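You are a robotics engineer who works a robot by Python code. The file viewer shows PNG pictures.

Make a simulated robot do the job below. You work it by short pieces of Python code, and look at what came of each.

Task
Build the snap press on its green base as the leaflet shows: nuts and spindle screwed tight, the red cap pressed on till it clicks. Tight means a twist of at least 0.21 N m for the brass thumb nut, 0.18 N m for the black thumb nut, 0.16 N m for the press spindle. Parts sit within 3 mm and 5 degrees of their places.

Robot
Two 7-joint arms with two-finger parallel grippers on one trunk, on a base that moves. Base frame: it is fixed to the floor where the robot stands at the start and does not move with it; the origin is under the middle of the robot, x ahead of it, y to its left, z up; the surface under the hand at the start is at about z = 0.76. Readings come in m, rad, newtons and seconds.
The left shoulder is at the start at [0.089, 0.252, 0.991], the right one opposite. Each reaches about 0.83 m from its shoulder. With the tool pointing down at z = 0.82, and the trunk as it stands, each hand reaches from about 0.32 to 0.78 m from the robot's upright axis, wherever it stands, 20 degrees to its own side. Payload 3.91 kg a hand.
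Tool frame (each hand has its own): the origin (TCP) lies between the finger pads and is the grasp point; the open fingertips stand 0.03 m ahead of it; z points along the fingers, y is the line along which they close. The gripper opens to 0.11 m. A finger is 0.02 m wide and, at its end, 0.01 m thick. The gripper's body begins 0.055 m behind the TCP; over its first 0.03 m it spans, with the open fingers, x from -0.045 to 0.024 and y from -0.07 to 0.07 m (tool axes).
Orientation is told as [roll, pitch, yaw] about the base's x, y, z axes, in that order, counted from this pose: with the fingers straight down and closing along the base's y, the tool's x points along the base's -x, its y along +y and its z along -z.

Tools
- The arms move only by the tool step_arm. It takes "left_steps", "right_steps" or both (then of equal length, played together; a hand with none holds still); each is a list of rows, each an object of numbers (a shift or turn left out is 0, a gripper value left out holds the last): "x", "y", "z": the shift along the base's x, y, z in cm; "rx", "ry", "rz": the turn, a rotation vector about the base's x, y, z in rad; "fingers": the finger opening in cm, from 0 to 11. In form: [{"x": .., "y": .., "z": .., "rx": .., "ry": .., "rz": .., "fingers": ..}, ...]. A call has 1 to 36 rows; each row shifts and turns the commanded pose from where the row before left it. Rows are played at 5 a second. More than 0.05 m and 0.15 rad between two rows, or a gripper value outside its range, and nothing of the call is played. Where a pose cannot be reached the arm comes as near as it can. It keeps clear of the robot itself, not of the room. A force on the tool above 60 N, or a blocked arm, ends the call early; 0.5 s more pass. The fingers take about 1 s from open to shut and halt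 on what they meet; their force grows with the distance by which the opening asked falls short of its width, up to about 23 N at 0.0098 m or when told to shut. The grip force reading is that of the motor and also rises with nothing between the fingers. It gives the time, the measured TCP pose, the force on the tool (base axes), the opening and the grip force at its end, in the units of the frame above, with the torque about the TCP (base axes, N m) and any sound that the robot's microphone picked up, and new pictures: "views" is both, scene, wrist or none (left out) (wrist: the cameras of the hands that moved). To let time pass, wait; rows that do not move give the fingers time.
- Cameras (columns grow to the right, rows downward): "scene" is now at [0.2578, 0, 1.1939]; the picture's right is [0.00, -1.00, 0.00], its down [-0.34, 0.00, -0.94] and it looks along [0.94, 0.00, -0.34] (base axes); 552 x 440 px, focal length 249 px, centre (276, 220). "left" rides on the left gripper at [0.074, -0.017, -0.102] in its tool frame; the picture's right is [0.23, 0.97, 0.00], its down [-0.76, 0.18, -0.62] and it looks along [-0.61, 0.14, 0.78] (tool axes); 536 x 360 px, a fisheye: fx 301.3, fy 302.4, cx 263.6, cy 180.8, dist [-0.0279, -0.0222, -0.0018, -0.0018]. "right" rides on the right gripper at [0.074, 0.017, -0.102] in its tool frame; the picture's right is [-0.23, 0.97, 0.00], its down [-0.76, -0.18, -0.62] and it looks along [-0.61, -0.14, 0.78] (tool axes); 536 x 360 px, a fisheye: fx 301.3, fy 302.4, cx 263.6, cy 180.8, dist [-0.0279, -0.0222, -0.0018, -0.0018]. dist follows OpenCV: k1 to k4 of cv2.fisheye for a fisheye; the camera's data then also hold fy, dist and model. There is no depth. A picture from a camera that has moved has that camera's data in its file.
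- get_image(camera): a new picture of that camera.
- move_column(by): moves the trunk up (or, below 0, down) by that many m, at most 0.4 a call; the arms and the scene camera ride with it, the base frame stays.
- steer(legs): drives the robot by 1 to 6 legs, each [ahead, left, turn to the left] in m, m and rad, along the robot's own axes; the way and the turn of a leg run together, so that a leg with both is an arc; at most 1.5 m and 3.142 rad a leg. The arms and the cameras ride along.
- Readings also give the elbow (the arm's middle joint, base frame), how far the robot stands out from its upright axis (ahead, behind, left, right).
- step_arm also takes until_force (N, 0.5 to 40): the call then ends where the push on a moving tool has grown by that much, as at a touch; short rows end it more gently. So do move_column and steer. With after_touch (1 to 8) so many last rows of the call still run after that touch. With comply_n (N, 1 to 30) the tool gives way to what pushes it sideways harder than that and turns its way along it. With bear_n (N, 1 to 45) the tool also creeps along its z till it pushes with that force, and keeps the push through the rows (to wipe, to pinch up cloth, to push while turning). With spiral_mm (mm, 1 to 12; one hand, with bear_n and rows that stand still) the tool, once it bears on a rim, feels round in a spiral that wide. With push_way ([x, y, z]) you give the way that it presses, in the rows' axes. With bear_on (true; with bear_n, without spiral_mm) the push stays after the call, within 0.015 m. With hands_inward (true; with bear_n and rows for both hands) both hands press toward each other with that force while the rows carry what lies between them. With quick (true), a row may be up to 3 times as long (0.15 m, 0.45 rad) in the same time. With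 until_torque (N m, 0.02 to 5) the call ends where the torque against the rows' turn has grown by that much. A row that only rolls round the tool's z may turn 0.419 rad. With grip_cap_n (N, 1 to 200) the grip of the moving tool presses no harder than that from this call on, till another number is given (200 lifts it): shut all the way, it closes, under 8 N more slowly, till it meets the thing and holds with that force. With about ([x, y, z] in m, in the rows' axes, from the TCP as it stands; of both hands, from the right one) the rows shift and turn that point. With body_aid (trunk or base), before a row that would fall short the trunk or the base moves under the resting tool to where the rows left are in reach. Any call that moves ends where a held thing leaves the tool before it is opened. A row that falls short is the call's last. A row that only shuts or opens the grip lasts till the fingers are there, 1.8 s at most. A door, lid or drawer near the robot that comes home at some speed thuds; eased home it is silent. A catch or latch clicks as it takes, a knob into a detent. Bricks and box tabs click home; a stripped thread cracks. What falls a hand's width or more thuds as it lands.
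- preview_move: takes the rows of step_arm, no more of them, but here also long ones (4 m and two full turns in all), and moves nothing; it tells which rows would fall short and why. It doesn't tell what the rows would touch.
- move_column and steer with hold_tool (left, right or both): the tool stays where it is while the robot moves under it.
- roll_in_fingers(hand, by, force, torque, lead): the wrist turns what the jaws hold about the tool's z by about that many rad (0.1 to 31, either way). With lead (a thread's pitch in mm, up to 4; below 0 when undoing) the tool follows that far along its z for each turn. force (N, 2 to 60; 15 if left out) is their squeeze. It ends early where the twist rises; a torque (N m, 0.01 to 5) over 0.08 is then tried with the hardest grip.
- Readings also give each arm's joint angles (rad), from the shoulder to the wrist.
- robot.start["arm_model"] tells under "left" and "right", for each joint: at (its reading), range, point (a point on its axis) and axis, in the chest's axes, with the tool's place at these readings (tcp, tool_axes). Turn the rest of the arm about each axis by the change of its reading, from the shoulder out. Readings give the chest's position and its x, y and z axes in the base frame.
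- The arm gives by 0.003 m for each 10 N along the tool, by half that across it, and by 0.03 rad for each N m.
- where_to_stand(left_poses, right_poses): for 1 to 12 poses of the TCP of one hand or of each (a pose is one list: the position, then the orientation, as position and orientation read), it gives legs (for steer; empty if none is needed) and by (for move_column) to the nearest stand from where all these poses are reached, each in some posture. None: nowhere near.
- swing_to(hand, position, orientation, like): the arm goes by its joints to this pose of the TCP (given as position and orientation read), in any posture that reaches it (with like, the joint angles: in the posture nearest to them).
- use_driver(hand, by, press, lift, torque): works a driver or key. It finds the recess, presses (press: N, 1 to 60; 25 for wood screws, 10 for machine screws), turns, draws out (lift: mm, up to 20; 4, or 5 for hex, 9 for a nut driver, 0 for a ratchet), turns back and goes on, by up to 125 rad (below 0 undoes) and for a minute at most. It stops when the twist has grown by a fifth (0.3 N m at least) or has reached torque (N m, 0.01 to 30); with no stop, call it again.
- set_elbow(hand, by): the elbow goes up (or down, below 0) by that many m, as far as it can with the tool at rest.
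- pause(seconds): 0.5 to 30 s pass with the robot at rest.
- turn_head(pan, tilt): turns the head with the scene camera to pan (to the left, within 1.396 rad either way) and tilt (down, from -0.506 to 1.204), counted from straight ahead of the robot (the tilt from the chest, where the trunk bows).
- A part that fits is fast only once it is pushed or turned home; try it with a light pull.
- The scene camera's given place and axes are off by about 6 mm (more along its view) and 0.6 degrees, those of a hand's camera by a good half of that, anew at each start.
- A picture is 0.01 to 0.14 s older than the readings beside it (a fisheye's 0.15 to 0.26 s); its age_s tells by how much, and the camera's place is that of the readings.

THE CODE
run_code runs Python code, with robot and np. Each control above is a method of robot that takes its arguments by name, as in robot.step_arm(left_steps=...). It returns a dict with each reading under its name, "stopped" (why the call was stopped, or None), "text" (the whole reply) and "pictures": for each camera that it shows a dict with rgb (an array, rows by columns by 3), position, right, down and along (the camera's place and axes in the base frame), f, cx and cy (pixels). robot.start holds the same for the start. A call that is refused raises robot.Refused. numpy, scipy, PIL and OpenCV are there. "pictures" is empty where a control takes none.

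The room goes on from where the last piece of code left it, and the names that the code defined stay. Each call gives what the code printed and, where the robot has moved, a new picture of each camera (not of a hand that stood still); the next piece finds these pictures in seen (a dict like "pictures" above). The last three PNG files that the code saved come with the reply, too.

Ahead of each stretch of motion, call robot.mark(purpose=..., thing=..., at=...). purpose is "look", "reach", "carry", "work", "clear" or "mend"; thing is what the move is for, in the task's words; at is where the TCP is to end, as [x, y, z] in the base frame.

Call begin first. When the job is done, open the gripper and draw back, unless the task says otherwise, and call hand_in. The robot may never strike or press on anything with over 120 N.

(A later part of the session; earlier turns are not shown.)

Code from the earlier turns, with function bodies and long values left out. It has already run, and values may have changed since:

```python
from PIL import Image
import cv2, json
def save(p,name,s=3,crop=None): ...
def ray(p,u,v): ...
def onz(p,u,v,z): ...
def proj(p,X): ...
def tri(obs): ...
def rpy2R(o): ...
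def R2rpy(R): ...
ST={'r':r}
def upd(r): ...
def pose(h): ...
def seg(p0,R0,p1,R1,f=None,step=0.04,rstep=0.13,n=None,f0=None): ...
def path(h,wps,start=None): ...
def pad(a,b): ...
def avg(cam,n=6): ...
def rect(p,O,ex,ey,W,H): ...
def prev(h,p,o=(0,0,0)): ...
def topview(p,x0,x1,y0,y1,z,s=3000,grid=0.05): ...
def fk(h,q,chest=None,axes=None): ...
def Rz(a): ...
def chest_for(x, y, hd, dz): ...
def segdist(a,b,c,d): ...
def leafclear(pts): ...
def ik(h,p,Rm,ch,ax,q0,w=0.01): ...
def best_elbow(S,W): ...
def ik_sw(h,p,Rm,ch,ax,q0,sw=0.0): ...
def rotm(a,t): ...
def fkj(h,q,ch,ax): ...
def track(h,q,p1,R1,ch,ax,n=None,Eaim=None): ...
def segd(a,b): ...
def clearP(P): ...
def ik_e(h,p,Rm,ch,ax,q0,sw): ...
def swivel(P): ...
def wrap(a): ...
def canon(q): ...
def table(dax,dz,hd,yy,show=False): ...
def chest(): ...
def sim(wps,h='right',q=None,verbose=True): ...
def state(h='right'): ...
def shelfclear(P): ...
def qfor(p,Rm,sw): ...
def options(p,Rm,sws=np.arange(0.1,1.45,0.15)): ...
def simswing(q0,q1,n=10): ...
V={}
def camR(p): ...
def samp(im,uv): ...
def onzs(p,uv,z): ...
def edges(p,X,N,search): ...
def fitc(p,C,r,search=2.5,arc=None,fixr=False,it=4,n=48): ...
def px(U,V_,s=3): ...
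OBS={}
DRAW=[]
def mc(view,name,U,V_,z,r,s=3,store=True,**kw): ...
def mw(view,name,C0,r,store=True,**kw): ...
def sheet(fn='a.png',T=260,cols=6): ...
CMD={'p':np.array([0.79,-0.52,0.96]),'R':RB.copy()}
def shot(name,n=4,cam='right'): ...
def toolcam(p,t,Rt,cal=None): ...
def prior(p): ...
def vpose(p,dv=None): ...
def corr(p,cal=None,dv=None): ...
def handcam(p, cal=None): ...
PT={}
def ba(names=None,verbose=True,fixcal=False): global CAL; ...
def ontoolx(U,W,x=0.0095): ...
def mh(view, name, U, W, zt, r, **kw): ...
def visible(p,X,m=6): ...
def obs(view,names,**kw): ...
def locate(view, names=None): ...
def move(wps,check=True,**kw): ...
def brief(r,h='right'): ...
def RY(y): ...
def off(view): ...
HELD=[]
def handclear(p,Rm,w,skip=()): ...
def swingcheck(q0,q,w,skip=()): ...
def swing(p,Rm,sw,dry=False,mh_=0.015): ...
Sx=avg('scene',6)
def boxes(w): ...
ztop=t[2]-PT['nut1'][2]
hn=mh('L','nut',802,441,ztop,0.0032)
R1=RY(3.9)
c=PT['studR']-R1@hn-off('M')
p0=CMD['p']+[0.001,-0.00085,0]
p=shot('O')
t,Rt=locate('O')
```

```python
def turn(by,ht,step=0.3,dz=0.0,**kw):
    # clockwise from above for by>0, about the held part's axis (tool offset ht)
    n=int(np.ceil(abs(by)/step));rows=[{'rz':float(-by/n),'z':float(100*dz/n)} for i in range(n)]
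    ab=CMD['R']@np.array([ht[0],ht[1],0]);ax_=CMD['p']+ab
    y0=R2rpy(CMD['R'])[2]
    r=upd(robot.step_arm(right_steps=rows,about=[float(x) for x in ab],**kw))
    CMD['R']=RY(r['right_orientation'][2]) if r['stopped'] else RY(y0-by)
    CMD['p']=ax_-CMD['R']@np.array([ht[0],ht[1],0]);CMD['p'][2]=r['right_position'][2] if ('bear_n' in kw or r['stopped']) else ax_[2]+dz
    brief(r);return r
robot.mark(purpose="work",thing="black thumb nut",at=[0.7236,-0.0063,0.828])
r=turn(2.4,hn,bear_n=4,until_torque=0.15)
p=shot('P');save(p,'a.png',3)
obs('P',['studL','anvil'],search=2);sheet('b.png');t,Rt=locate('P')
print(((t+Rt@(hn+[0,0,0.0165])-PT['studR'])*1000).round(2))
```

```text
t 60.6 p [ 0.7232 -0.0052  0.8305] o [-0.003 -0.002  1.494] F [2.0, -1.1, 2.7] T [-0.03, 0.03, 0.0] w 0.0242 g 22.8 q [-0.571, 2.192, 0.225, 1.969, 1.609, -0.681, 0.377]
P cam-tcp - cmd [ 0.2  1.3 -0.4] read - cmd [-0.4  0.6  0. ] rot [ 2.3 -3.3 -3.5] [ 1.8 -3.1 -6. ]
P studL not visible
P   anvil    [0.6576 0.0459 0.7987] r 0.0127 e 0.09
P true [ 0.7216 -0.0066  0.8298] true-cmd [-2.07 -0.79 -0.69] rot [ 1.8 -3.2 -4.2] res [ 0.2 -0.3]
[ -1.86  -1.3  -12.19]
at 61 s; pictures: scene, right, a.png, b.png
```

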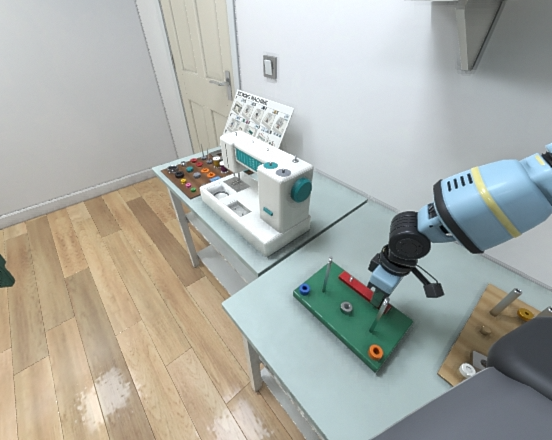

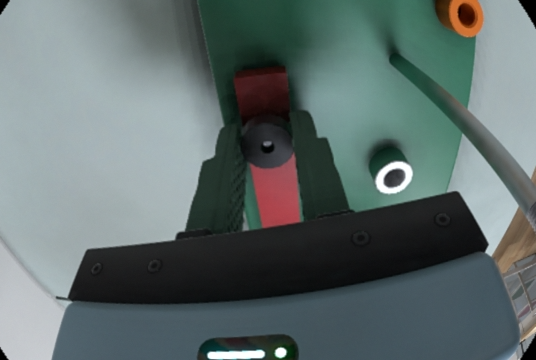

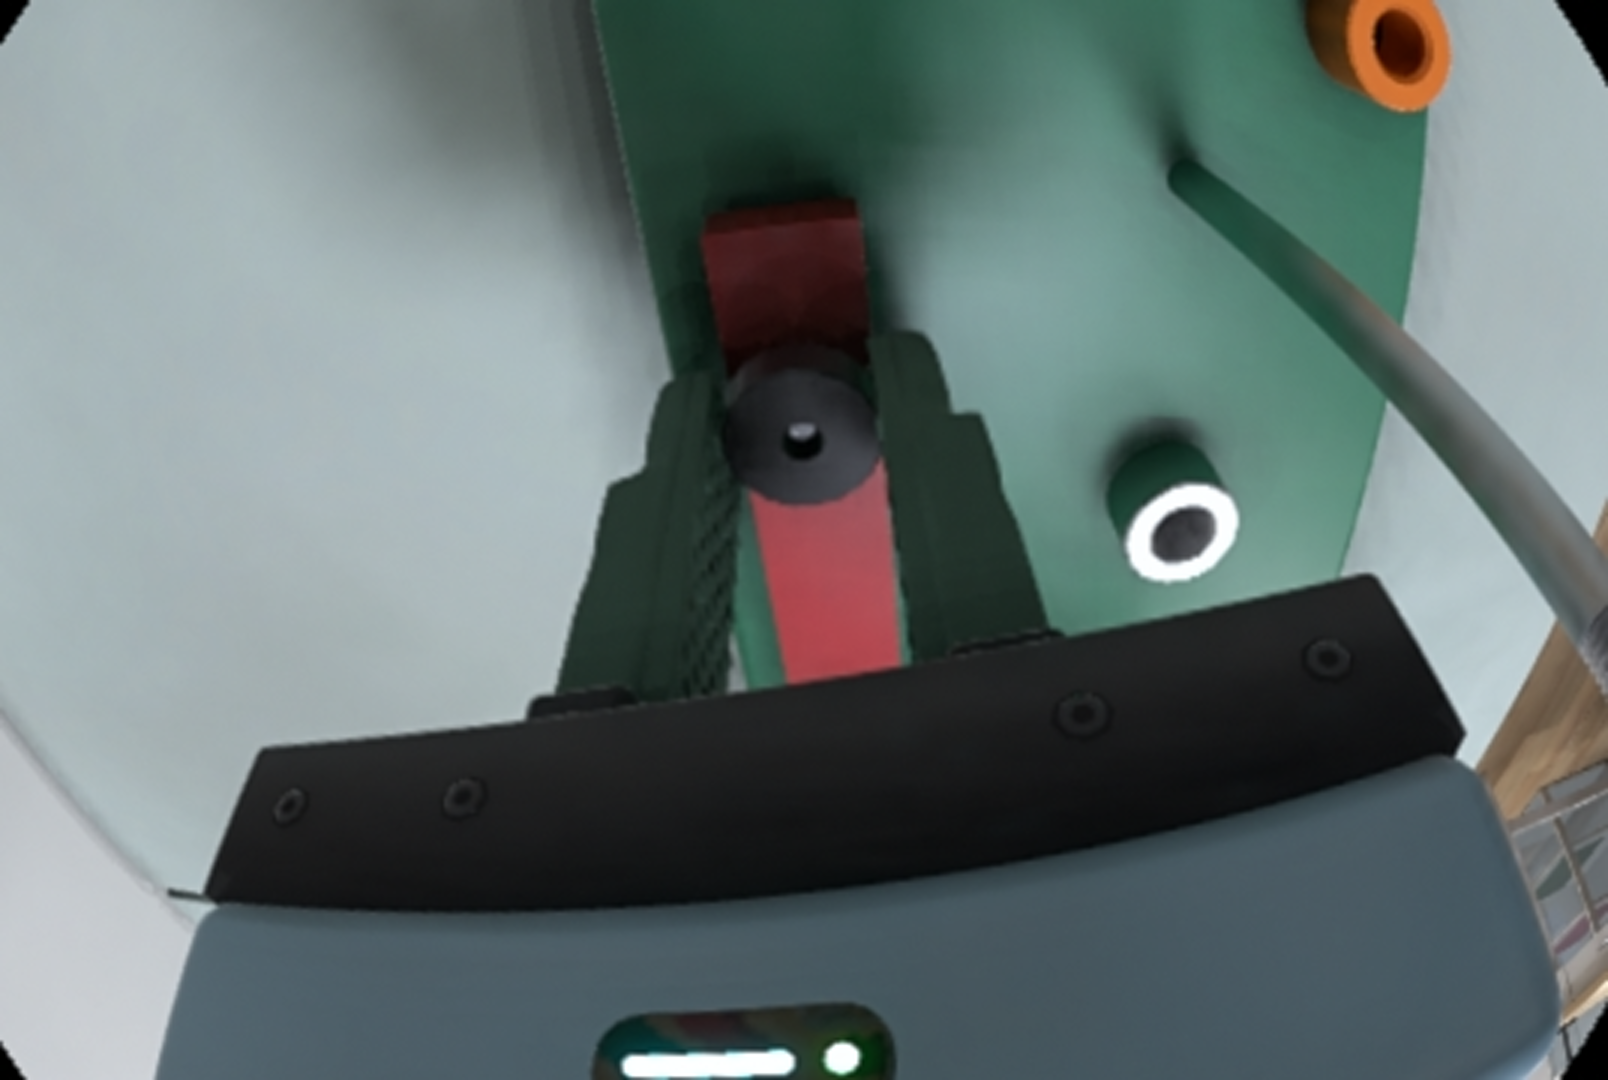

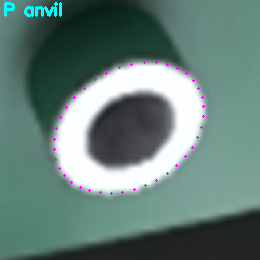

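```python
OBS['anvil'].pop('P');V['P']['dv']=np.zeros(6)
print(vpose(V['P'])[0])
mw('P','anvil',PT['anvil'],0.0127,store=False,search=4);mw('P','orange',PT['orange'],0.0068,store=False,search=5);print(PT['anvil'],PT['orange'])
mh('P','nut',802,441,ztop,0.0032,search=1.5)
sheet('b.png')
Sy=avg('scene',6)
print(Sx['position'],Sy['position'],Sx['along'],Sy['along'])
a=cv2.resize(Sx['rgb'][240:390,280:430],None,fx=6,fy=6,interpolation=cv2.INTER_CUBIC);b=cv2.resize(Sy['rgb'][240:390,280:430],None,fx=6,fy=6,interpolation=cv2.INTER_CUBIC)
Image.fromarray(np.hstack([np.clip(128+2*(a.astype(int)-b),0,255).astype(np.uint8),b])).save('a.png')
```

```text
[ 0.7235 -0.0052  0.8304]
P   anvil    [0.6576 0.0459 0.7987] r 0.0127 e 0.09
P   orange   [ 0.6039 -0.0493  0.7988] r 0.0064 e 0.05
[0.6557 0.0436 0.7987] [ 0.6038 -0.053   0.7988]
P nut tool [ 0.0012 -0.      0.0164] r 0.0033 e 0.07
[ 0.2937 -0.0344  1.354 ] [ 0.2935 -0.0345  1.354 ] [ 0.5814  0.4969 -0.6442] [ 0.5815  0.4969 -0.6441]
at 61 s; pictures: b.png, a.png
```

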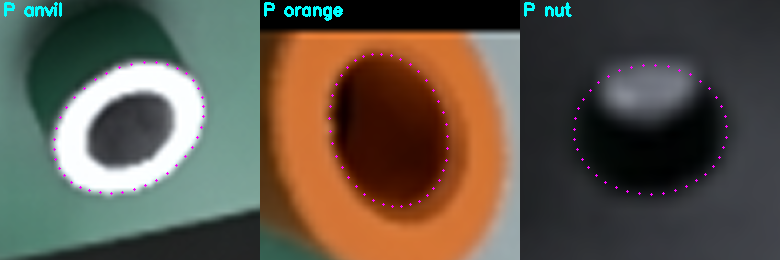

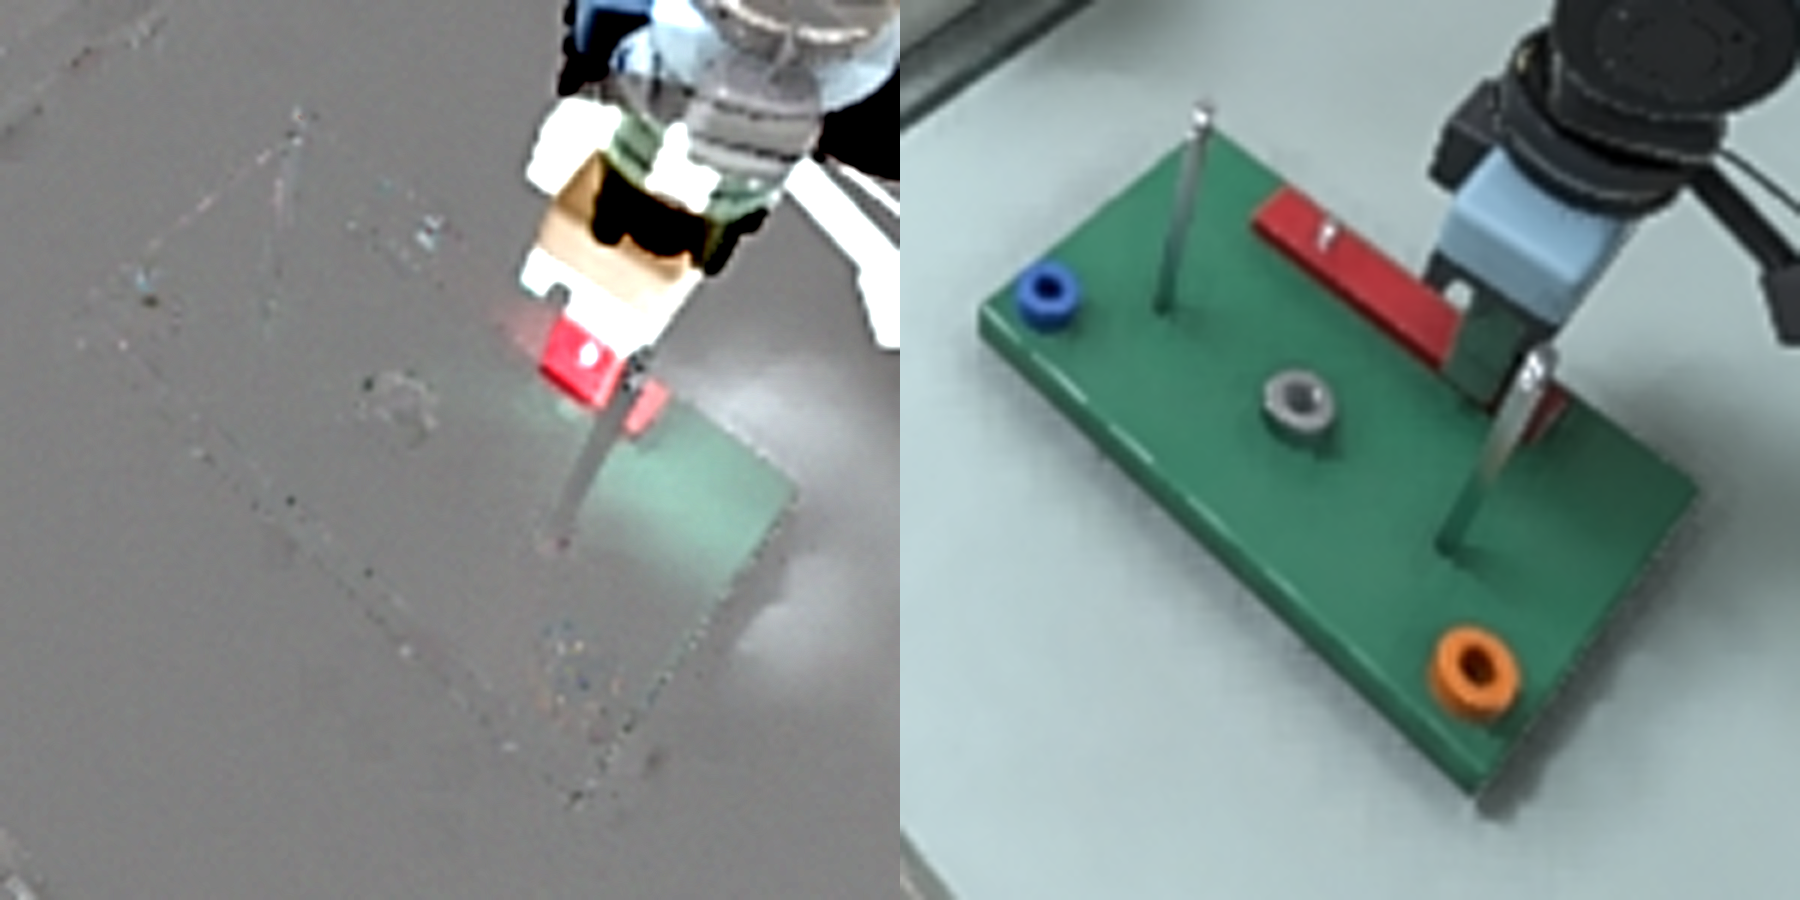

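```python
r=upd(robot.pause(seconds=0.5));brief(r)
p=shot('P2');print(p['age_s'],np.abs(p['rgb'].astype(int)-V['P']['rgb']).mean())
mw('P2','anvil',PT['anvil'],0.0127,store=False,search=4);mw('P2','orange',PT['orange'],0.0068,store=False,search=5);print(PT['anvil'],PT['orange']);DRAW.clear()
```

```text
t 61.2 p [ 0.7232 -0.0052  0.8305] o [-0.002 -0.002  1.494] F [1.1, -0.3, 3.0] T [-0.02, 0.03, 0.01] w 0.0242 g 23.6 q [-0.571, 2.192, 0.225, 1.969, 1.609, -0.681, 0.377]
P2 cam-tcp - cmd [ 0.2  1.3 -0.4] read - cmd [-0.4  0.6  0. ] rot [ 2.2 -3.3 -3.6] [ 1.8 -2.1 -6. ]
0.179 11.10509777501382
P2  anvil    [0.6561 0.0439 0.7987] r 0.0126 e 0.08
P2  orange   [ 0.6051 -0.0529  0.7988] r 0.0064 e 0.08
[0.6557 0.0436 0.7987] [ 0.6038 -0.053   0.7988]
at 61 s; pictures: scene
```

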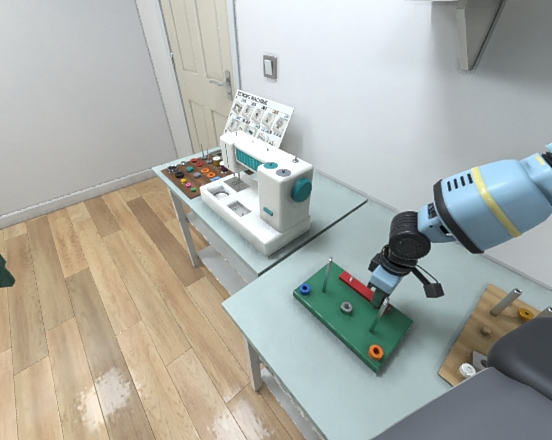

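```python
_shot=shot
def shot(name,n=4,cam='right',wait=True):
    if wait: upd(robot.pause(seconds=0.5))
    return _shot(name,n,cam)
obs('P2',['anvil'],search=2);DRAW.clear();t,Rt=locate('P2');print(((t+Rt@(hn+[0,0,0.0165])-PT['studR'])*1000).round(2))
c=PT['studR']+[-0.0003,-0.0003,0]
move([dict(f=3.3),dict(p=[c[0],c[1],0.8295],R=RY(2.7),rstep=0.15),dict(R=RY(3.9),rstep=0.15)])
r=upd(robot.roll_in_fingers(hand='right',by=2.4,force=15,torque=0.25,lead=2.5));brief(r)
```

```text
P2  anvil    [0.6561 0.0439 0.7987] r 0.0126 e 0.08
P2 true [ 0.7232 -0.0054  0.8303] true-cmd [-0.43  0.47 -0.17] rot [ 2.  -2.7 -4.7] res [ 0.1 -0.1]
[ -0.24  -0.03 -11.67]
t 65.2 p [ 0.7251 -0.0066  0.8286] o [-0.001  0.    -2.384] F [-0.5, 0.2, 0.4] T [0.0, 0.0, 0.0] w 0.0326 g 0.1 q [-0.569, 2.161, 0.25, 1.97, 1.599, -0.712, -2.033]
   leaf 0.172 shelf 0.168 sw 0.78
t 71.7 p [ 0.7246 -0.0058  0.8288] o [-0.001 -0.002  1.5  ] F [-0.1, -0.2, -0.5] T [-0.01, -0.02, 0.0] w 0.0404 g 0.1 q [-0.593, 2.128, 0.29, 1.974, 1.566, -0.747, 0.377] fingers rolled: 2.409 strokes: 2
at 72 s; pictures: scene, right
```

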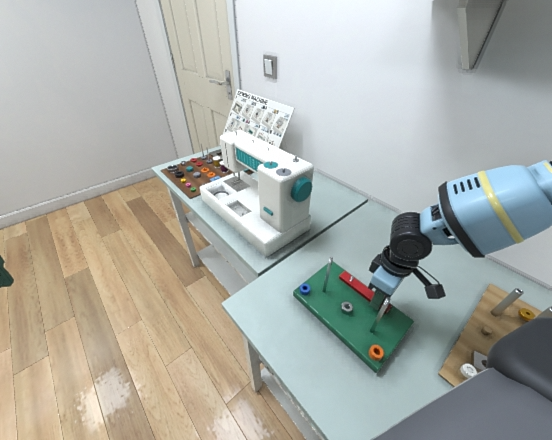

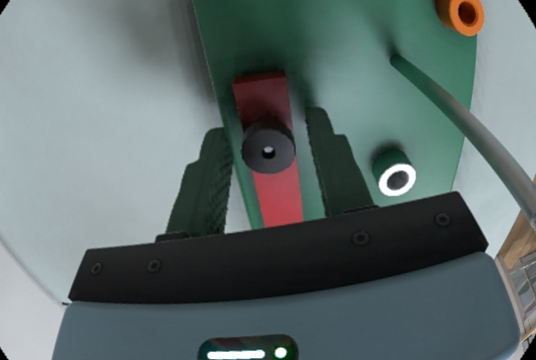

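```python
CMD['R']=RY(1.5);CMD['p'][2]=0.8288
def zaxis(view,name,xy,z0,r,**kw):
    p=corr(V[view]);C,rr,e,uv=fitc(p,[xy[0],xy[1],z0],r,**kw);DRAW.append((view,name,C,rr,uv))
    o=p['position'];d=C-o;s=(np.array(xy[:2])-o[:2])@d[:2]/(d[:2]@d[:2]);X=o+s*d
    print(view,name,'z %.4f'%X[2],'side %.2f mm'%(1000*np.linalg.norm(X[:2]-xy[:2])),'r %.4f e %.2f'%(rr*s,e));return X[2]
shot('Q');obs('Q',['anvil','orange']);locate('Q')
zaxis('Q','nut',PT['studR'],0.811,0.0128);zaxis('P2','nut',PT['studR'],0.813,0.0128,arc=[(-0.3,0.3),(0.9,2.2),(4.0,5.3)]);sheet('b.png')
save(V['Q'],'a.png',8,crop=(200,60,340,220))
```

```text
Q cam-tcp - cmd [ 0.6 -0.7 -1.2] read - cmd [1.4 0.9 0.1] rot [-0.4 -1.3 -0.7] [ 1.9 -1.1 -0. ]
Q   anvil    [0.6562 0.0448 0.7987] r 0.0127 e 0.10
Q   orange   [ 0.6051 -0.0525  0.7988] r 0.0065 e 0.07
Q true [ 0.7231 -0.007   0.8282] true-cmd [-0.17 -0.46 -0.57] rot [-0.1 -0.8 -1.1] res [ 0.6  0.1 -0.4 -0.5]
Q nut z 0.8129 side 0.35 mm r 0.0129 e 0.14
P2 nut z 0.8133 side 0.13 mm r 0.0126 e 0.19
at 72 s; pictures: scene, b.png, a.png
```

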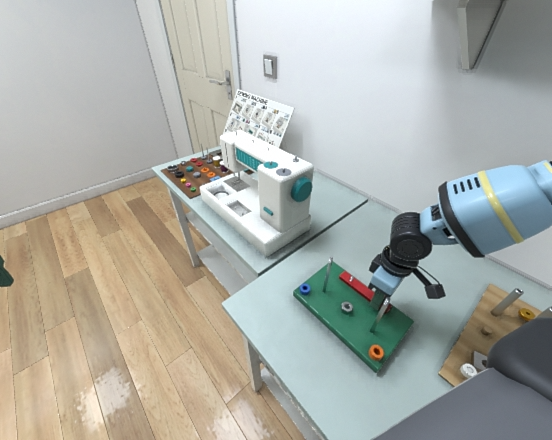

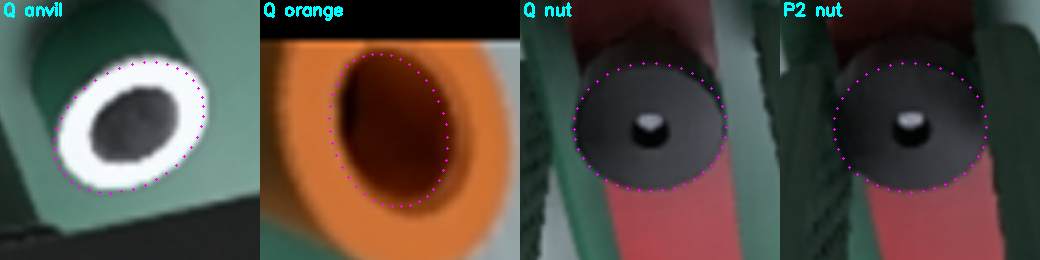

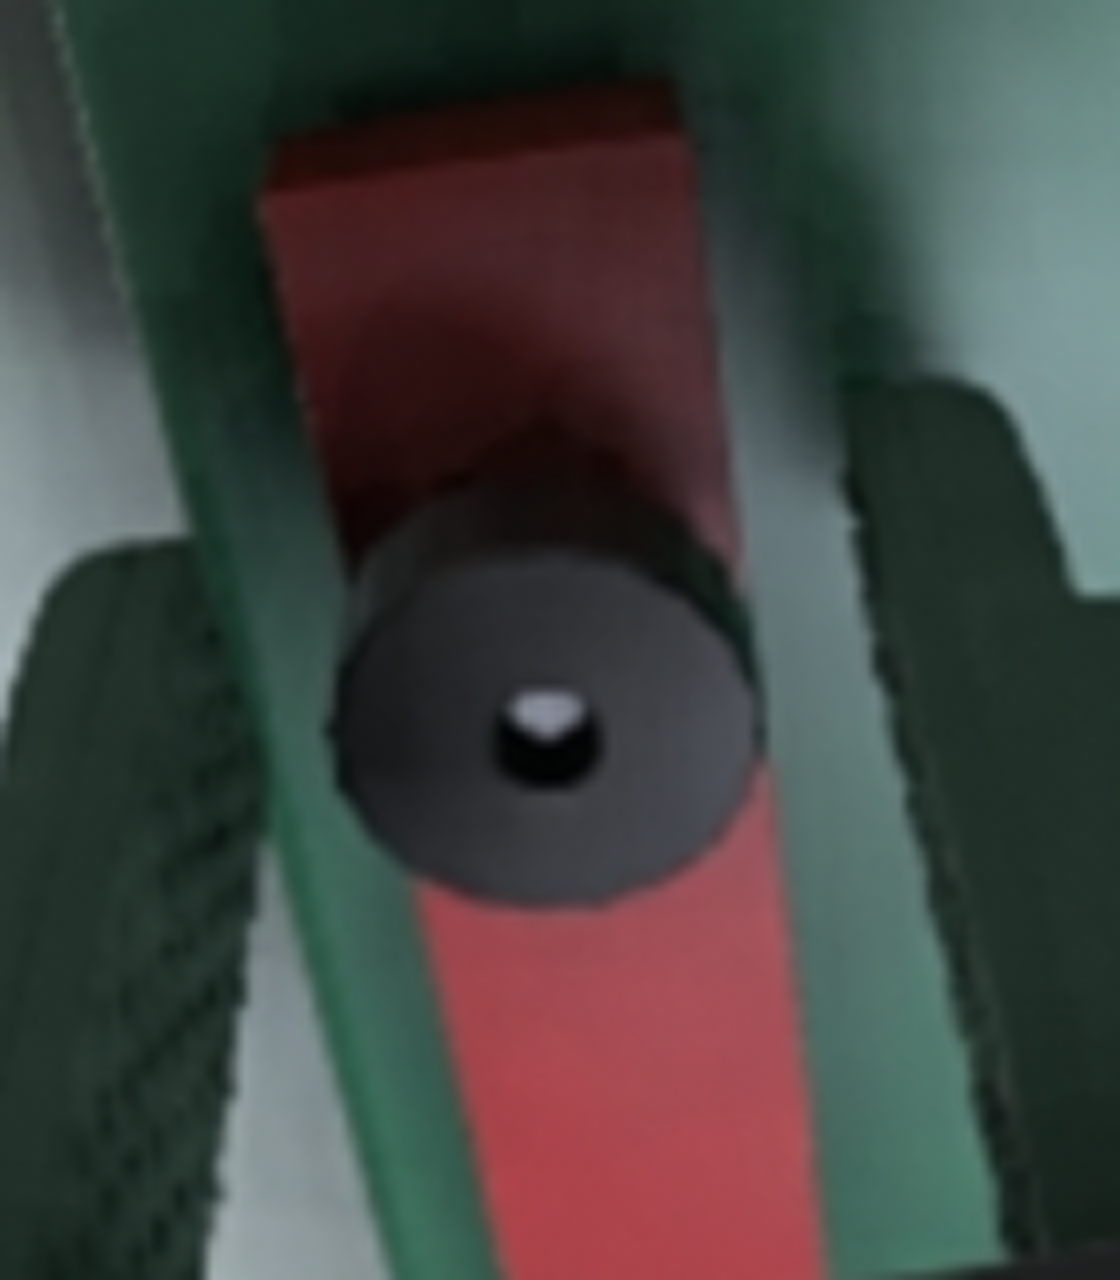

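```python
def regrip(y0,wopen,cap,xy=None,z=None):
    y=R2rpy(CMD['R'])[2];y=y0-((y0-y)%(2*np.pi));n=max(1,int(np.ceil((y0-y)/0.41)))
    rows=[]
    if ST['r']['right_width']<wopen/100-0.003: rows.append({'fingers':wopen})
    p1=CMD['p'].copy()
    if xy is not None:p1[:2]=xy[:2]
    if z is not None:p1[2]=z
    d=100*(p1-CMD['p'])
    if np.abs(d).max()>1e-6: rows.append({'x':float(d[0]),'y':float(d[1]),'z':float(d[2]),'rz':float(min(0.14,y0-y))});y+=min(0.14,y0-y)
    n=max(1,int(np.ceil((y0-y)/0.41)))
    rows+=[{'rz':float((y0-y)/n)} for i in range(n)]+[{'fingers':0}]
    r=upd(robot.step_arm(right_steps=rows,grip_cap_n=cap));CMD['p']=p1;CMD['R']=RY(y0);brief(r);return r
def screw(y0,by,wopen,pitch=1.0,cap=14,tq=0.07,nmax=8,step=0.3):
    for i in range(nmax):
        regrip(y0,wopen,cap)
        r=turn(by,[0,0],step=step,dz=-pitch/1000*by/(2*np.pi),until_torque=tq)
        if r['stopped']: return True
    return False
robot.mark(purpose="work",thing="black thumb nut",at=[0.7236,-0.0063,0.827])
done=screw(4.4,3.0,3.4,nmax=2)
if not done:
    shot('Q2');obs('Q2',['anvil']);locate('Q2');zaxis('Q2','nut',PT['studR'],0.812,0.0128,arc=[(-0.3,0.3),(0.9,2.2),(4.0,5.3)]);DRAW.clear()
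```

```text
t 75.1 p [ 0.7245 -0.0059  0.8288] o [ 0.002 -0.002 -1.885] F [0.1, 0.7, -0.2] T [0.02, 0.02, 0.02] w 0.0248 g 12.8 q [-0.595, 2.128, 0.293, 1.972, 1.569, -0.752, -2.522]
t 77.5 p [ 0.724  -0.0051  0.8289] o [-0.004 -0.006  1.396] F [0.6, 2.5, -0.4] T [0.01, -0.02, 0.02] w 0.0248 g 12.6 q [-0.6, 2.119, 0.304, 1.974, 1.552, -0.754, 0.485]
t 80.8 p [ 0.7231 -0.006   0.829 ] o [-0.004  0.001 -1.887] F [0.2, -0.6, 0.2] T [-0.02, 0.01, 0.0] w 0.0254 g 13.3 q [-0.611, 2.124, 0.298, 1.967, 1.564, -0.744, -2.525]
t 83.3 p [ 0.7243 -0.0059  0.829 ] o [-0.003 -0.003  1.391] F [-1.0, 3.6, 0.0] T [0.01, -0.03, -0.02] w 0.0254 g 13.8 q [-0.635, 2.122, 0.319, 1.958, 1.553, -0.749, 0.489]
Q2 cam-tcp - cmd [0.5 0.6 0.2] read - cmd [1.  0.6 1.2] rot [ 2.2 -2.8 -9.1] [ 2.4 -3.5 -9. ]
Q2  anvil    [0.6559 0.0438 0.7987] r 0.0126 e 0.06
Q2 true [ 0.7236 -0.0063  0.8283] true-cmd [0.3  0.31 0.42] rot [ 2.3 -3.1 -9. ] res [ 0. -0.]
Q2 nut z 0.8122 side 0.23 mm r 0.0125 e 0.10
at 84 s; pictures: scene, right
```

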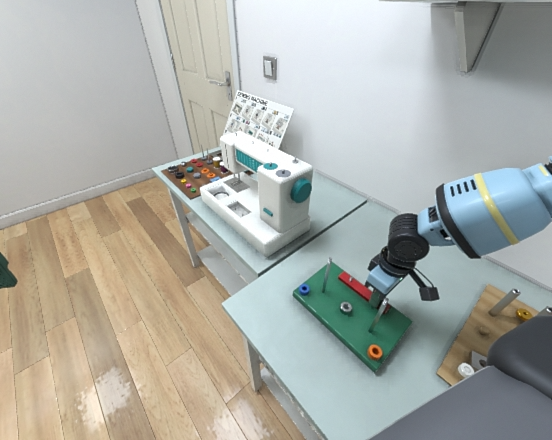

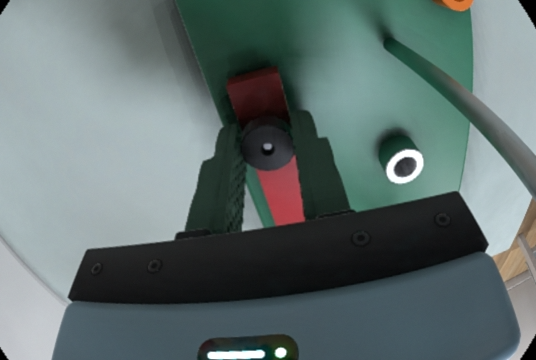

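```python
print(ST['r']['chest position'],ST['r']['robot x, y, heading'])
done=screw(4.4,3.0,3.4,nmax=3)
shot('Q3');obs('Q3',['anvil']);locate('Q3') if 'Q3' in OBS['anvil'] else None;zaxis('Q3','nut',PT['studR'],0.811,0.0032,search=1.5);sheet('b.png');brief(ST['r'])
```

```text
[0.1983, -0.1469, 1.1819] [0.1808, -0.1804, 1.105]
t 86.9 p [ 0.7234 -0.0071  0.8278] o [ 0.007 -0.001 -1.882] F [0.7, -0.2, 0.9] T [-0.03, 0.0, -0.01] w 0.025 g 14.1 q [-0.63, 2.135, 0.307, 1.96, 1.557, -0.744, -2.519]
t 89.4 p [ 0.7223 -0.0065  0.8271] o [0.001 0.    1.395] F [-0.4, 3.7, -0.1] T [0.02, -0.04, 0.02] w 0.0255 g 13.6 q [-0.637, 2.121, 0.319, 1.958, 1.557, -0.75, 0.478]
t 92.7 p [ 0.723  -0.0081  0.8294] o [ 0.003  0.004 -1.881] F [0.4, 0.4, -0.4] T [0.0, -0.01, 0.0] w 0.0251 g 13.2 q [-0.627, 2.129, 0.304, 1.962, 1.557, -0.74, -2.522]
t 95.1 p [ 0.7235 -0.006   0.8294] o [ 0.001 -0.005  1.398] F [0.8, 3.8, 0.5] T [0.07, 0.06, 0.01] w 0.0252 g 12.9 q [-0.639, 2.112, 0.326, 1.96, 1.55, -0.756, 0.476]
t 98.5 p [ 0.7239 -0.0073  0.8279] o [ 0.002  0.    -1.885] F [0.9, -0.6, -0.2] T [0.05, 0.06, -0.04] w 0.0249 g 12.7 q [-0.628, 2.131, 0.304, 1.96, 1.56, -0.742, -2.522]
t 100.9 p [ 0.724  -0.005   0.8276] o [-0.001 -0.005  1.398] F [0.3, 4.3, 0.0] T [0.03, -0.01, -0.02] w 0.0249 g 12.9 q [-0.639, 2.117, 0.323, 1.96, 1.546, -0.75, 0.483]
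Q3 cam-tcp - cmd [0.5 0.1 0.3] read - cmd [0.7 1.6 1.2] rot [ 6.  -3.8  0.7] [ 6.  -6.1 -3. ]
Q3  anvil    [0.6561 0.0431 0.7987] r 0.0126 e 0.10
Q3 true [ 0.7234 -0.0058  0.8272] true-cmd [0.12 0.78 0.79] rot [ 6.1 -4.8 -1.1] res [0.1 0. ]
Q3 nut z 0.8113 side 0.16 mm r 0.0031 e 0.09
t 101.4 p [ 0.724  -0.005   0.8276] o [-0.005 -0.007  1.397] F [0.7, 4.3, -0.1] T [0.04, -0.14, 0.0] w 0.0249 g 13.0 q [-0.639, 2.117, 0.323, 1.962, 1.543, -0.75, 0.487]
at 101 s; pictures: scene, b.png
```

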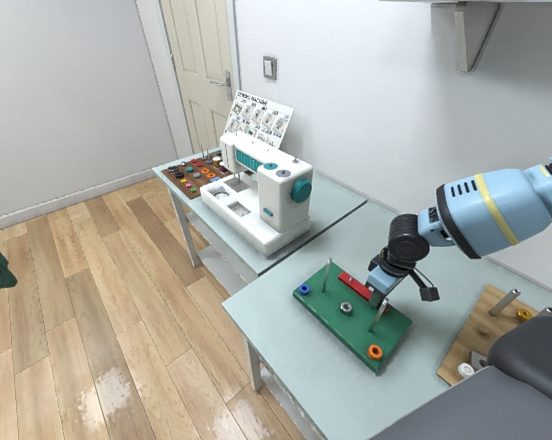

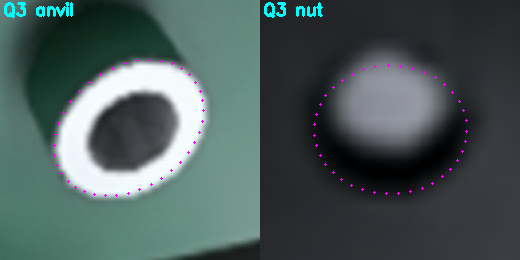

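```python
def screw(y0,by,wopen,xy=None,z=None,pitch=1.0,cap=14,tq=0.07,nmax=8,step=0.3):
    for i in range(nmax):
        regrip(y0,wopen,cap,xy,z)
        r=turn(by,[0,0],step=step,dz=-pitch/1000*by/(2*np.pi),until_torque=tq)
        if r['stopped']: return True
    return False
xyR=np.array([0.7234,-0.0062])
done=screw(4.4,3.0,3.4,xy=xyR,z=0.8272,nmax=3)
shot('Q4');obs('Q4',['anvil']);locate('Q4') if 'Q4' in OBS['anvil'] else None;zaxis('Q4','nut',PT['studR'],0.810,0.0128,arc=[(-0.3,0.3),(0.9,2.2),(4.0,5.3)]);DRAW.clear();brief(ST['r']);save(V['Q4'],'a.png',8,crop=(200,60,340,220))
```

```text
t 104.7 p [ 0.7233 -0.0048  0.8313] o [ 0.003 -0.004 -1.882] F [-0.1, 0.5, -0.1] T [0.02, -0.01, -0.03] w 0.0253 g 13.9 q [-0.63, 2.129, 0.312, 1.958, 1.567, -0.75, -2.531]
t 107.2 p [ 0.7234 -0.0048  0.8308] o [ 0.    -0.003  1.401] F [0.7, 0.3, 0.2] T [-0.02, -0.02, 0.0] w 0.0253 g 13.7 q [-0.634, 2.119, 0.319, 1.96, 1.555, -0.752, 0.473]
t 110.3 p [ 0.7234 -0.0048  0.8314] o [-0.002  0.001 -1.88 ] F [0.2, 0.0, -1.3] T [-0.03, 0.01, 0.0] w 0.0252 g 13.4 q [-0.628, 2.126, 0.311, 1.958, 1.566, -0.747, -2.532]
t 112.5 p [ 0.7234 -0.0049  0.8311] o [-0.001  0.001  2.128] F [0.0, 0.5, -0.6] T [-0.04, 0.09, -0.06] w 0.0249 g 12.3 q [-0.634, 2.119, 0.321, 1.96, 1.557, -0.757, -0.253] stopped in row 9 (right hand): the torque grew by the amount asked; the commanded pose is now the measured one
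Q4 cam-tcp - cmd [-0.9 -0.7 -2.9] read - cmd [0.  1.3 0. ] rot [-2.9 -4.1  0. ] [-0.3 -1.4  0. ]
Q4 anvil not visible
Q4 nut z 0.8128 side 0.25 mm r 0.0123 e 0.08
t 113.1 p [ 0.7234 -0.0049  0.8311] o [-0.001  0.001  2.128] F [0.3, 0.1, -0.6] T [-0.06, 0.02, 0.01] w 0.0249 g 12.2 q [-0.634, 2.119, 0.321, 1.958, 1.557, -0.757, -0.253]
at 113 s; pictures: scene, right, a.png
```

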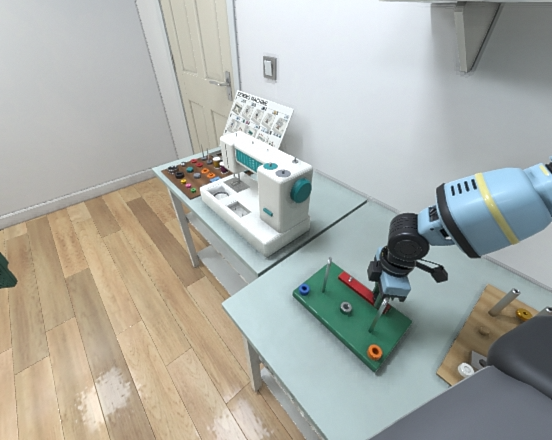

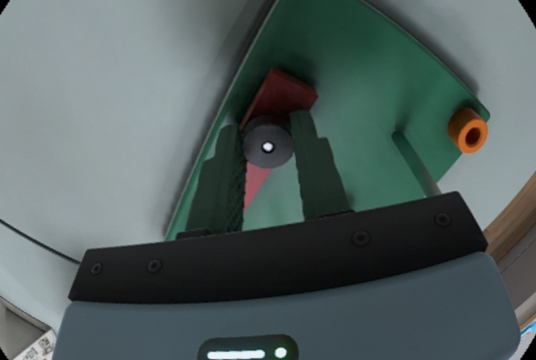

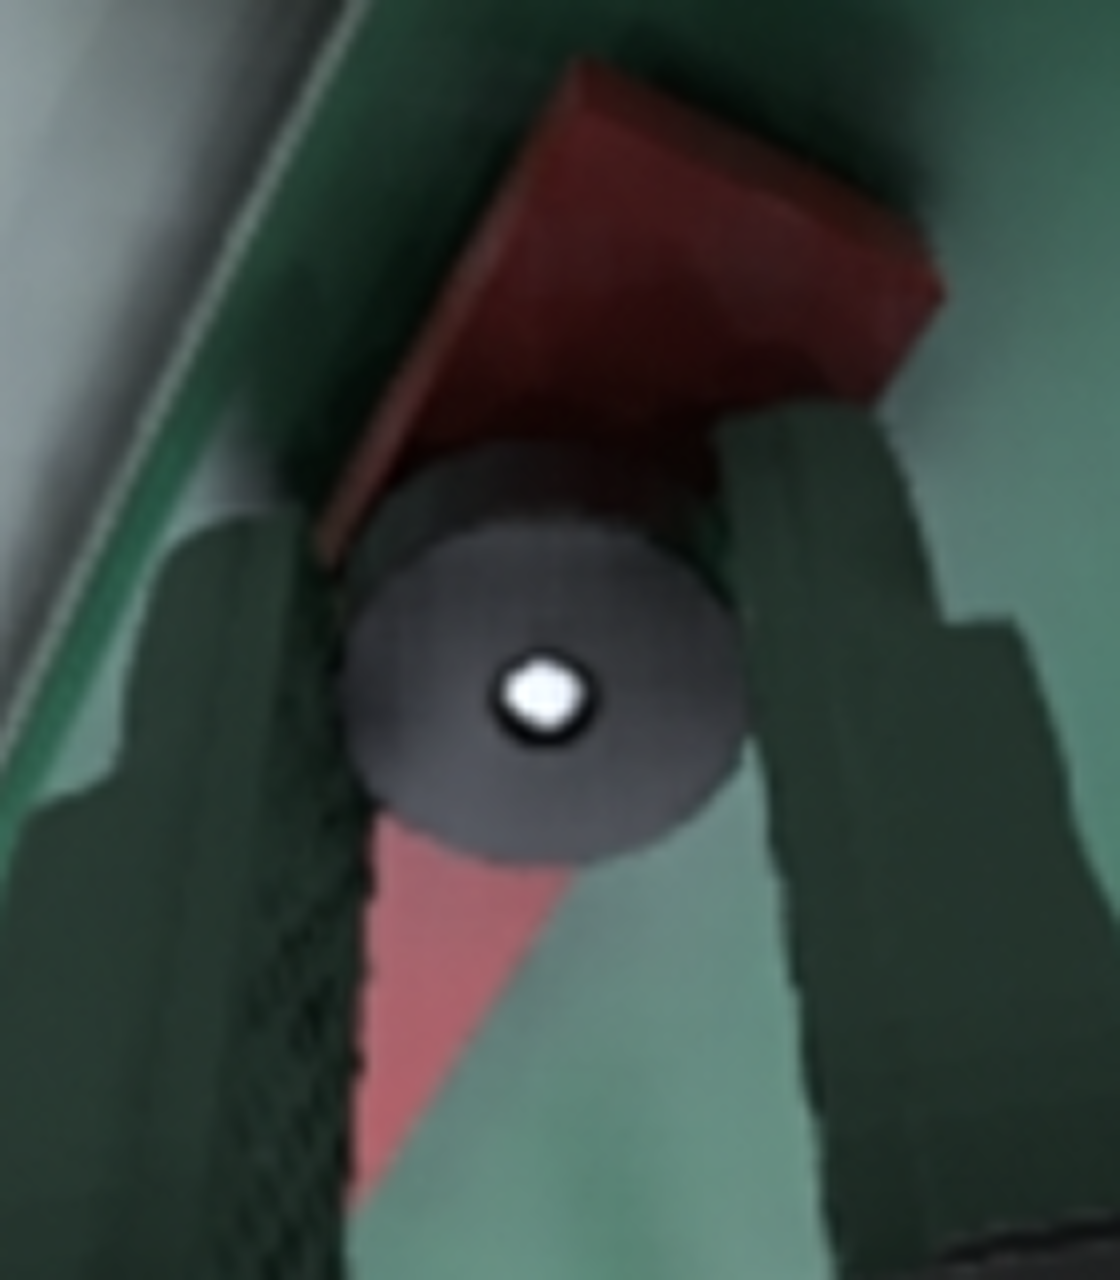

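```python
CMD['p'][:]=[0.7234,-0.0062,0.8272]
r=upd(robot.step_arm(right_steps=[{'fingers':0}]+[{'rz':-0.04}]*18,until_torque=0.24,grip_cap_n=200));brief(r)
CMD['R']=RY(r['right_orientation'][2])
r=upd(robot.pause(seconds=0.6));brief(r)
```

```text
t 119.2 p [ 0.7234 -0.0048  0.831 ] o [0.001 0.002 1.644] F [0.2, 0.2, -0.5] T [0.02, 0.07, -0.11] w 0.0243 g 22.1 q [-0.637, 2.119, 0.325, 1.957, 1.562, -0.761, 0.225] stopped in row 14 (right hand): the torque grew by the amount asked; the commanded pose is now the measured one
t 119.8 p [ 0.7234 -0.0048  0.831 ] o [0.001 0.002 1.646] F [0.9, 0.0, -0.1] T [0.02, -0.01, -0.15] w 0.0243 g 22.2 q [-0.637, 2.119, 0.325, 1.957, 1.562, -0.761, 0.223]
at 120 s; pictures: scene, right
```

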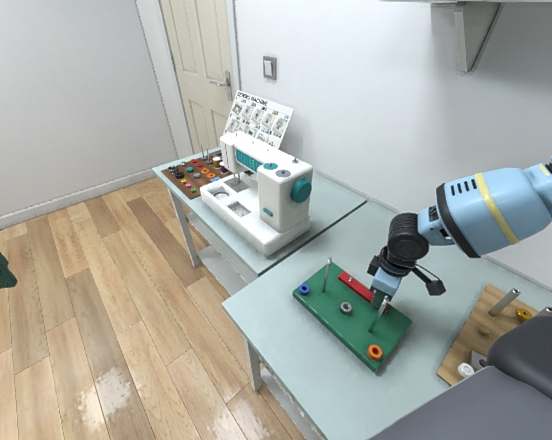

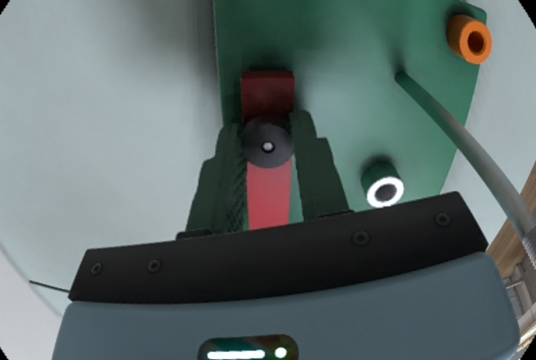

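```python
def twist(n=3):
    T=[]
    for i in range(n):
        r=upd(robot.pause(seconds=0.5));T.append(r['right_wrist_torque'][2])
    print('twist',T,'mean %.3f'%np.mean(T),'yaw',r['right_orientation'][2]);return np.mean(T)
r=upd(robot.step_arm(right_steps=[{'rz':-0.03}]*3+[{'x':0}]*2));brief(r);twist()
CMD['R']=RY(ST['r']['right_orientation'][2])
```

```text
t 120.9 p [ 0.7234 -0.0047  0.831 ] o [0.001 0.002 1.569] F [0.9, 0.5, -0.5] T [-0.04, 0.05, 0.2] w 0.0243 g 22.2 q [-0.637, 2.117, 0.326, 1.957, 1.562, -0.759, 0.302]
twist [0.22, -0.03, 0.09] mean 0.093 yaw 1.561
at 122 s; pictures: scene, right
```

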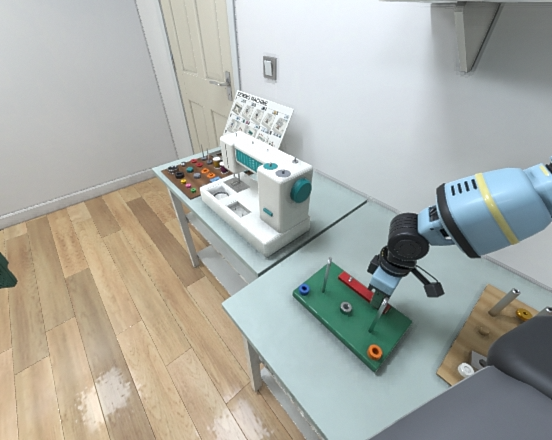

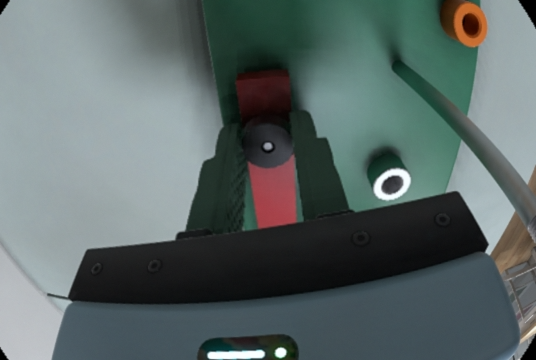

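```python
t0_=twist(2)
r=upd(robot.step_arm(right_steps=[{'rz':-0.025}]*6,until_torque=float(max(0.1,0.27-max(t0_,0)))));brief(r)
CMD['R']=RY(ST['r']['right_orientation'][2])
```

```text
twist [0.19, -0.01] mean 0.090 yaw 1.561
t 124.2 p [ 0.7234 -0.0047  0.831 ] o [0.003 0.002 1.552] F [0.2, 0.0, -0.1] T [-0.05, 0.0, -0.14] w 0.0243 g 21.8 q [-0.637, 2.117, 0.326, 1.957, 1.562, -0.759, 0.318] stopped in row 2 (right hand): the torque grew by the amount asked; the commanded pose is now the measured one
at 124 s; pictures: scene
```

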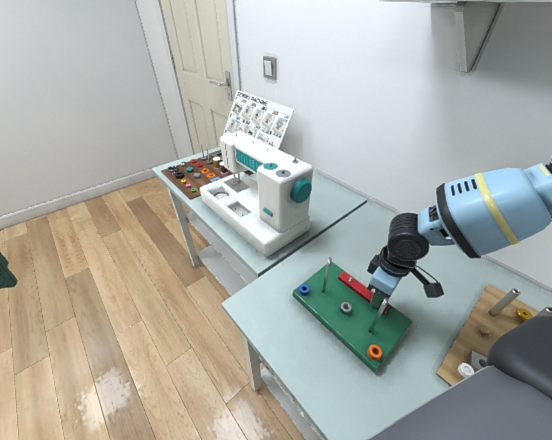

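```python
regrip(3.2,3.4,200,xyR,0.8272)
r=upd(robot.roll_in_fingers(hand='right',by=1.5,force=23,torque=0.26,lead=1.0));brief(r)
CMD['R']=RY(r['right_orientation'][2])
```

```text
t 126.6 p [ 0.7232 -0.0048  0.831 ] o [ 0.002  0.    -3.077] F [0.1, -1.4, 0.4] T [0.24, 0.04, -0.03] w 0.0245 g 23.1 q [-0.634, 2.126, 0.318, 1.958, 1.562, -0.754, -1.333]
t 136.3 p [ 0.7235 -0.0047  0.8308] o [0.008 0.002 3.1  ] F [-0.4, -0.4, -0.4] T [0.02, 0.01, 0.0] w 0.0384 g 0.2 q [-0.635, 2.131, 0.318, 1.957, 1.564, -0.757, -1.225] fingers rolled: 0.017 strokes: 2 stopped: the twist at the wrist rose to the torque asked for
at 136 s; pictures: scene, right
```

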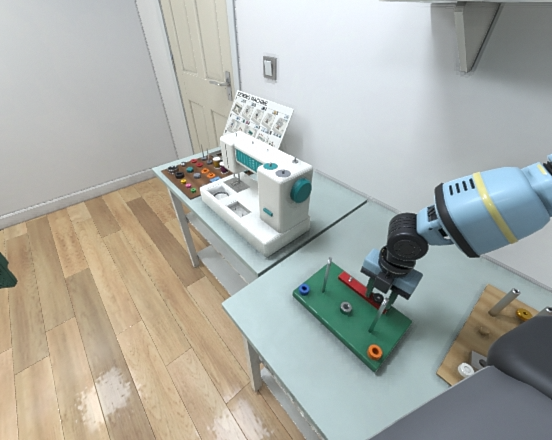

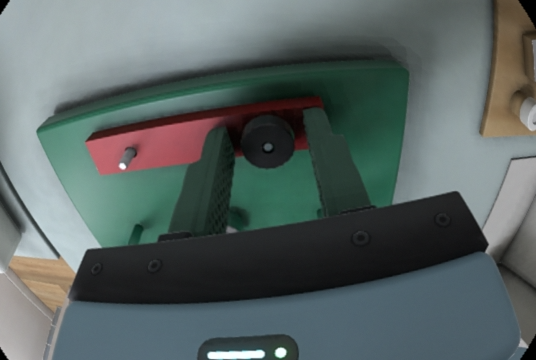

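```python
HELD[:]=[]
CMD['p']=np.array([0.7234,-0.0062,0.827]);CMD['R']=RY(3.1)
options([0.856,-0.612,0.87],RY(2.3),np.arange(0.3,1.0,0.15))
robot.mark(purpose="clear",thing="black thumb nut",at=[0.74,-0.02,0.91])
move([dict(p=[0.7234,-0.0062,0.86],step=0.02),dict(p=[0.745,-0.02,0.915])])
robot.mark(purpose="reach",thing="second black thumb nut",at=[0.856,-0.612,0.797])
swing([0.85,-0.607,0.885],RY(2.3),0.55)
p=shot('R');save(p,'a.png',3)
```

```text
sw 0.30 [ 1.29  2.09 -2.22  1.13  2.73 -0.82 -2.79] margin 0.13 j5 leaf 0.179 shelf 0.212
 sw 0.45 [ 1.41  2.13 -2.19  1.13  2.54 -0.86 -2.69] margin 0.31 j7 leaf 0.177 shelf 0.221
 sw 0.60 [ 1.52  2.17 -2.16  1.13  2.36 -0.91 -2.61] margin 0.39 j2 leaf 0.173 shelf 0.233
 sw 0.75 [ 1.63  2.22 -2.12  1.13  2.2  -0.97 -2.54] margin 0.35 j2 leaf 0.168 shelf 0.245
 sw 0.90 [ 1.74  2.25 -2.08  1.13  2.05 -1.04 -2.49] margin 0.31 j2 leaf 0.160 shelf 0.256
t 137.6 p [ 0.7447 -0.0201  0.9177] o [0.007 0.    3.1  ] F [0.2, 1.1, 0.3] T [-0.01, 0.01, 0.05] w 0.0384 g 0.0 q [-0.258, 1.981, 0.223, 2.023, 1.681, -1.021, -1.391]
   leaf 0.179 shelf 0.152 sw 1.03
swing leaf 0.179 sink 0.000 (0.0459, 'spr1/finger') [ 1.42  2.2  -2.11  1.2   2.41 -0.89 -2.61]
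t 142.6 p [ 0.8491 -0.6076  0.8843] o [-0.003  0.001  2.3  ] F [0.2, 0.3, 0.2] T [-0.01, -0.01, -0.02] w 0.0384 g 0.0 q [1.487, 2.222, -2.098, 1.197, 2.325, -0.915, -2.569]
   leaf 0.182 shelf 0.226 sw 0.63
R cam-tcp - cmd [-1.1 -1.7 -0.8] read - cmd [-0.8 -0.5 -0.6] rot [ 3.5 -2.9  2. ] [ 1.3 -2.9  0. ]
at 143 s; pictures: scene, right, a.png
```

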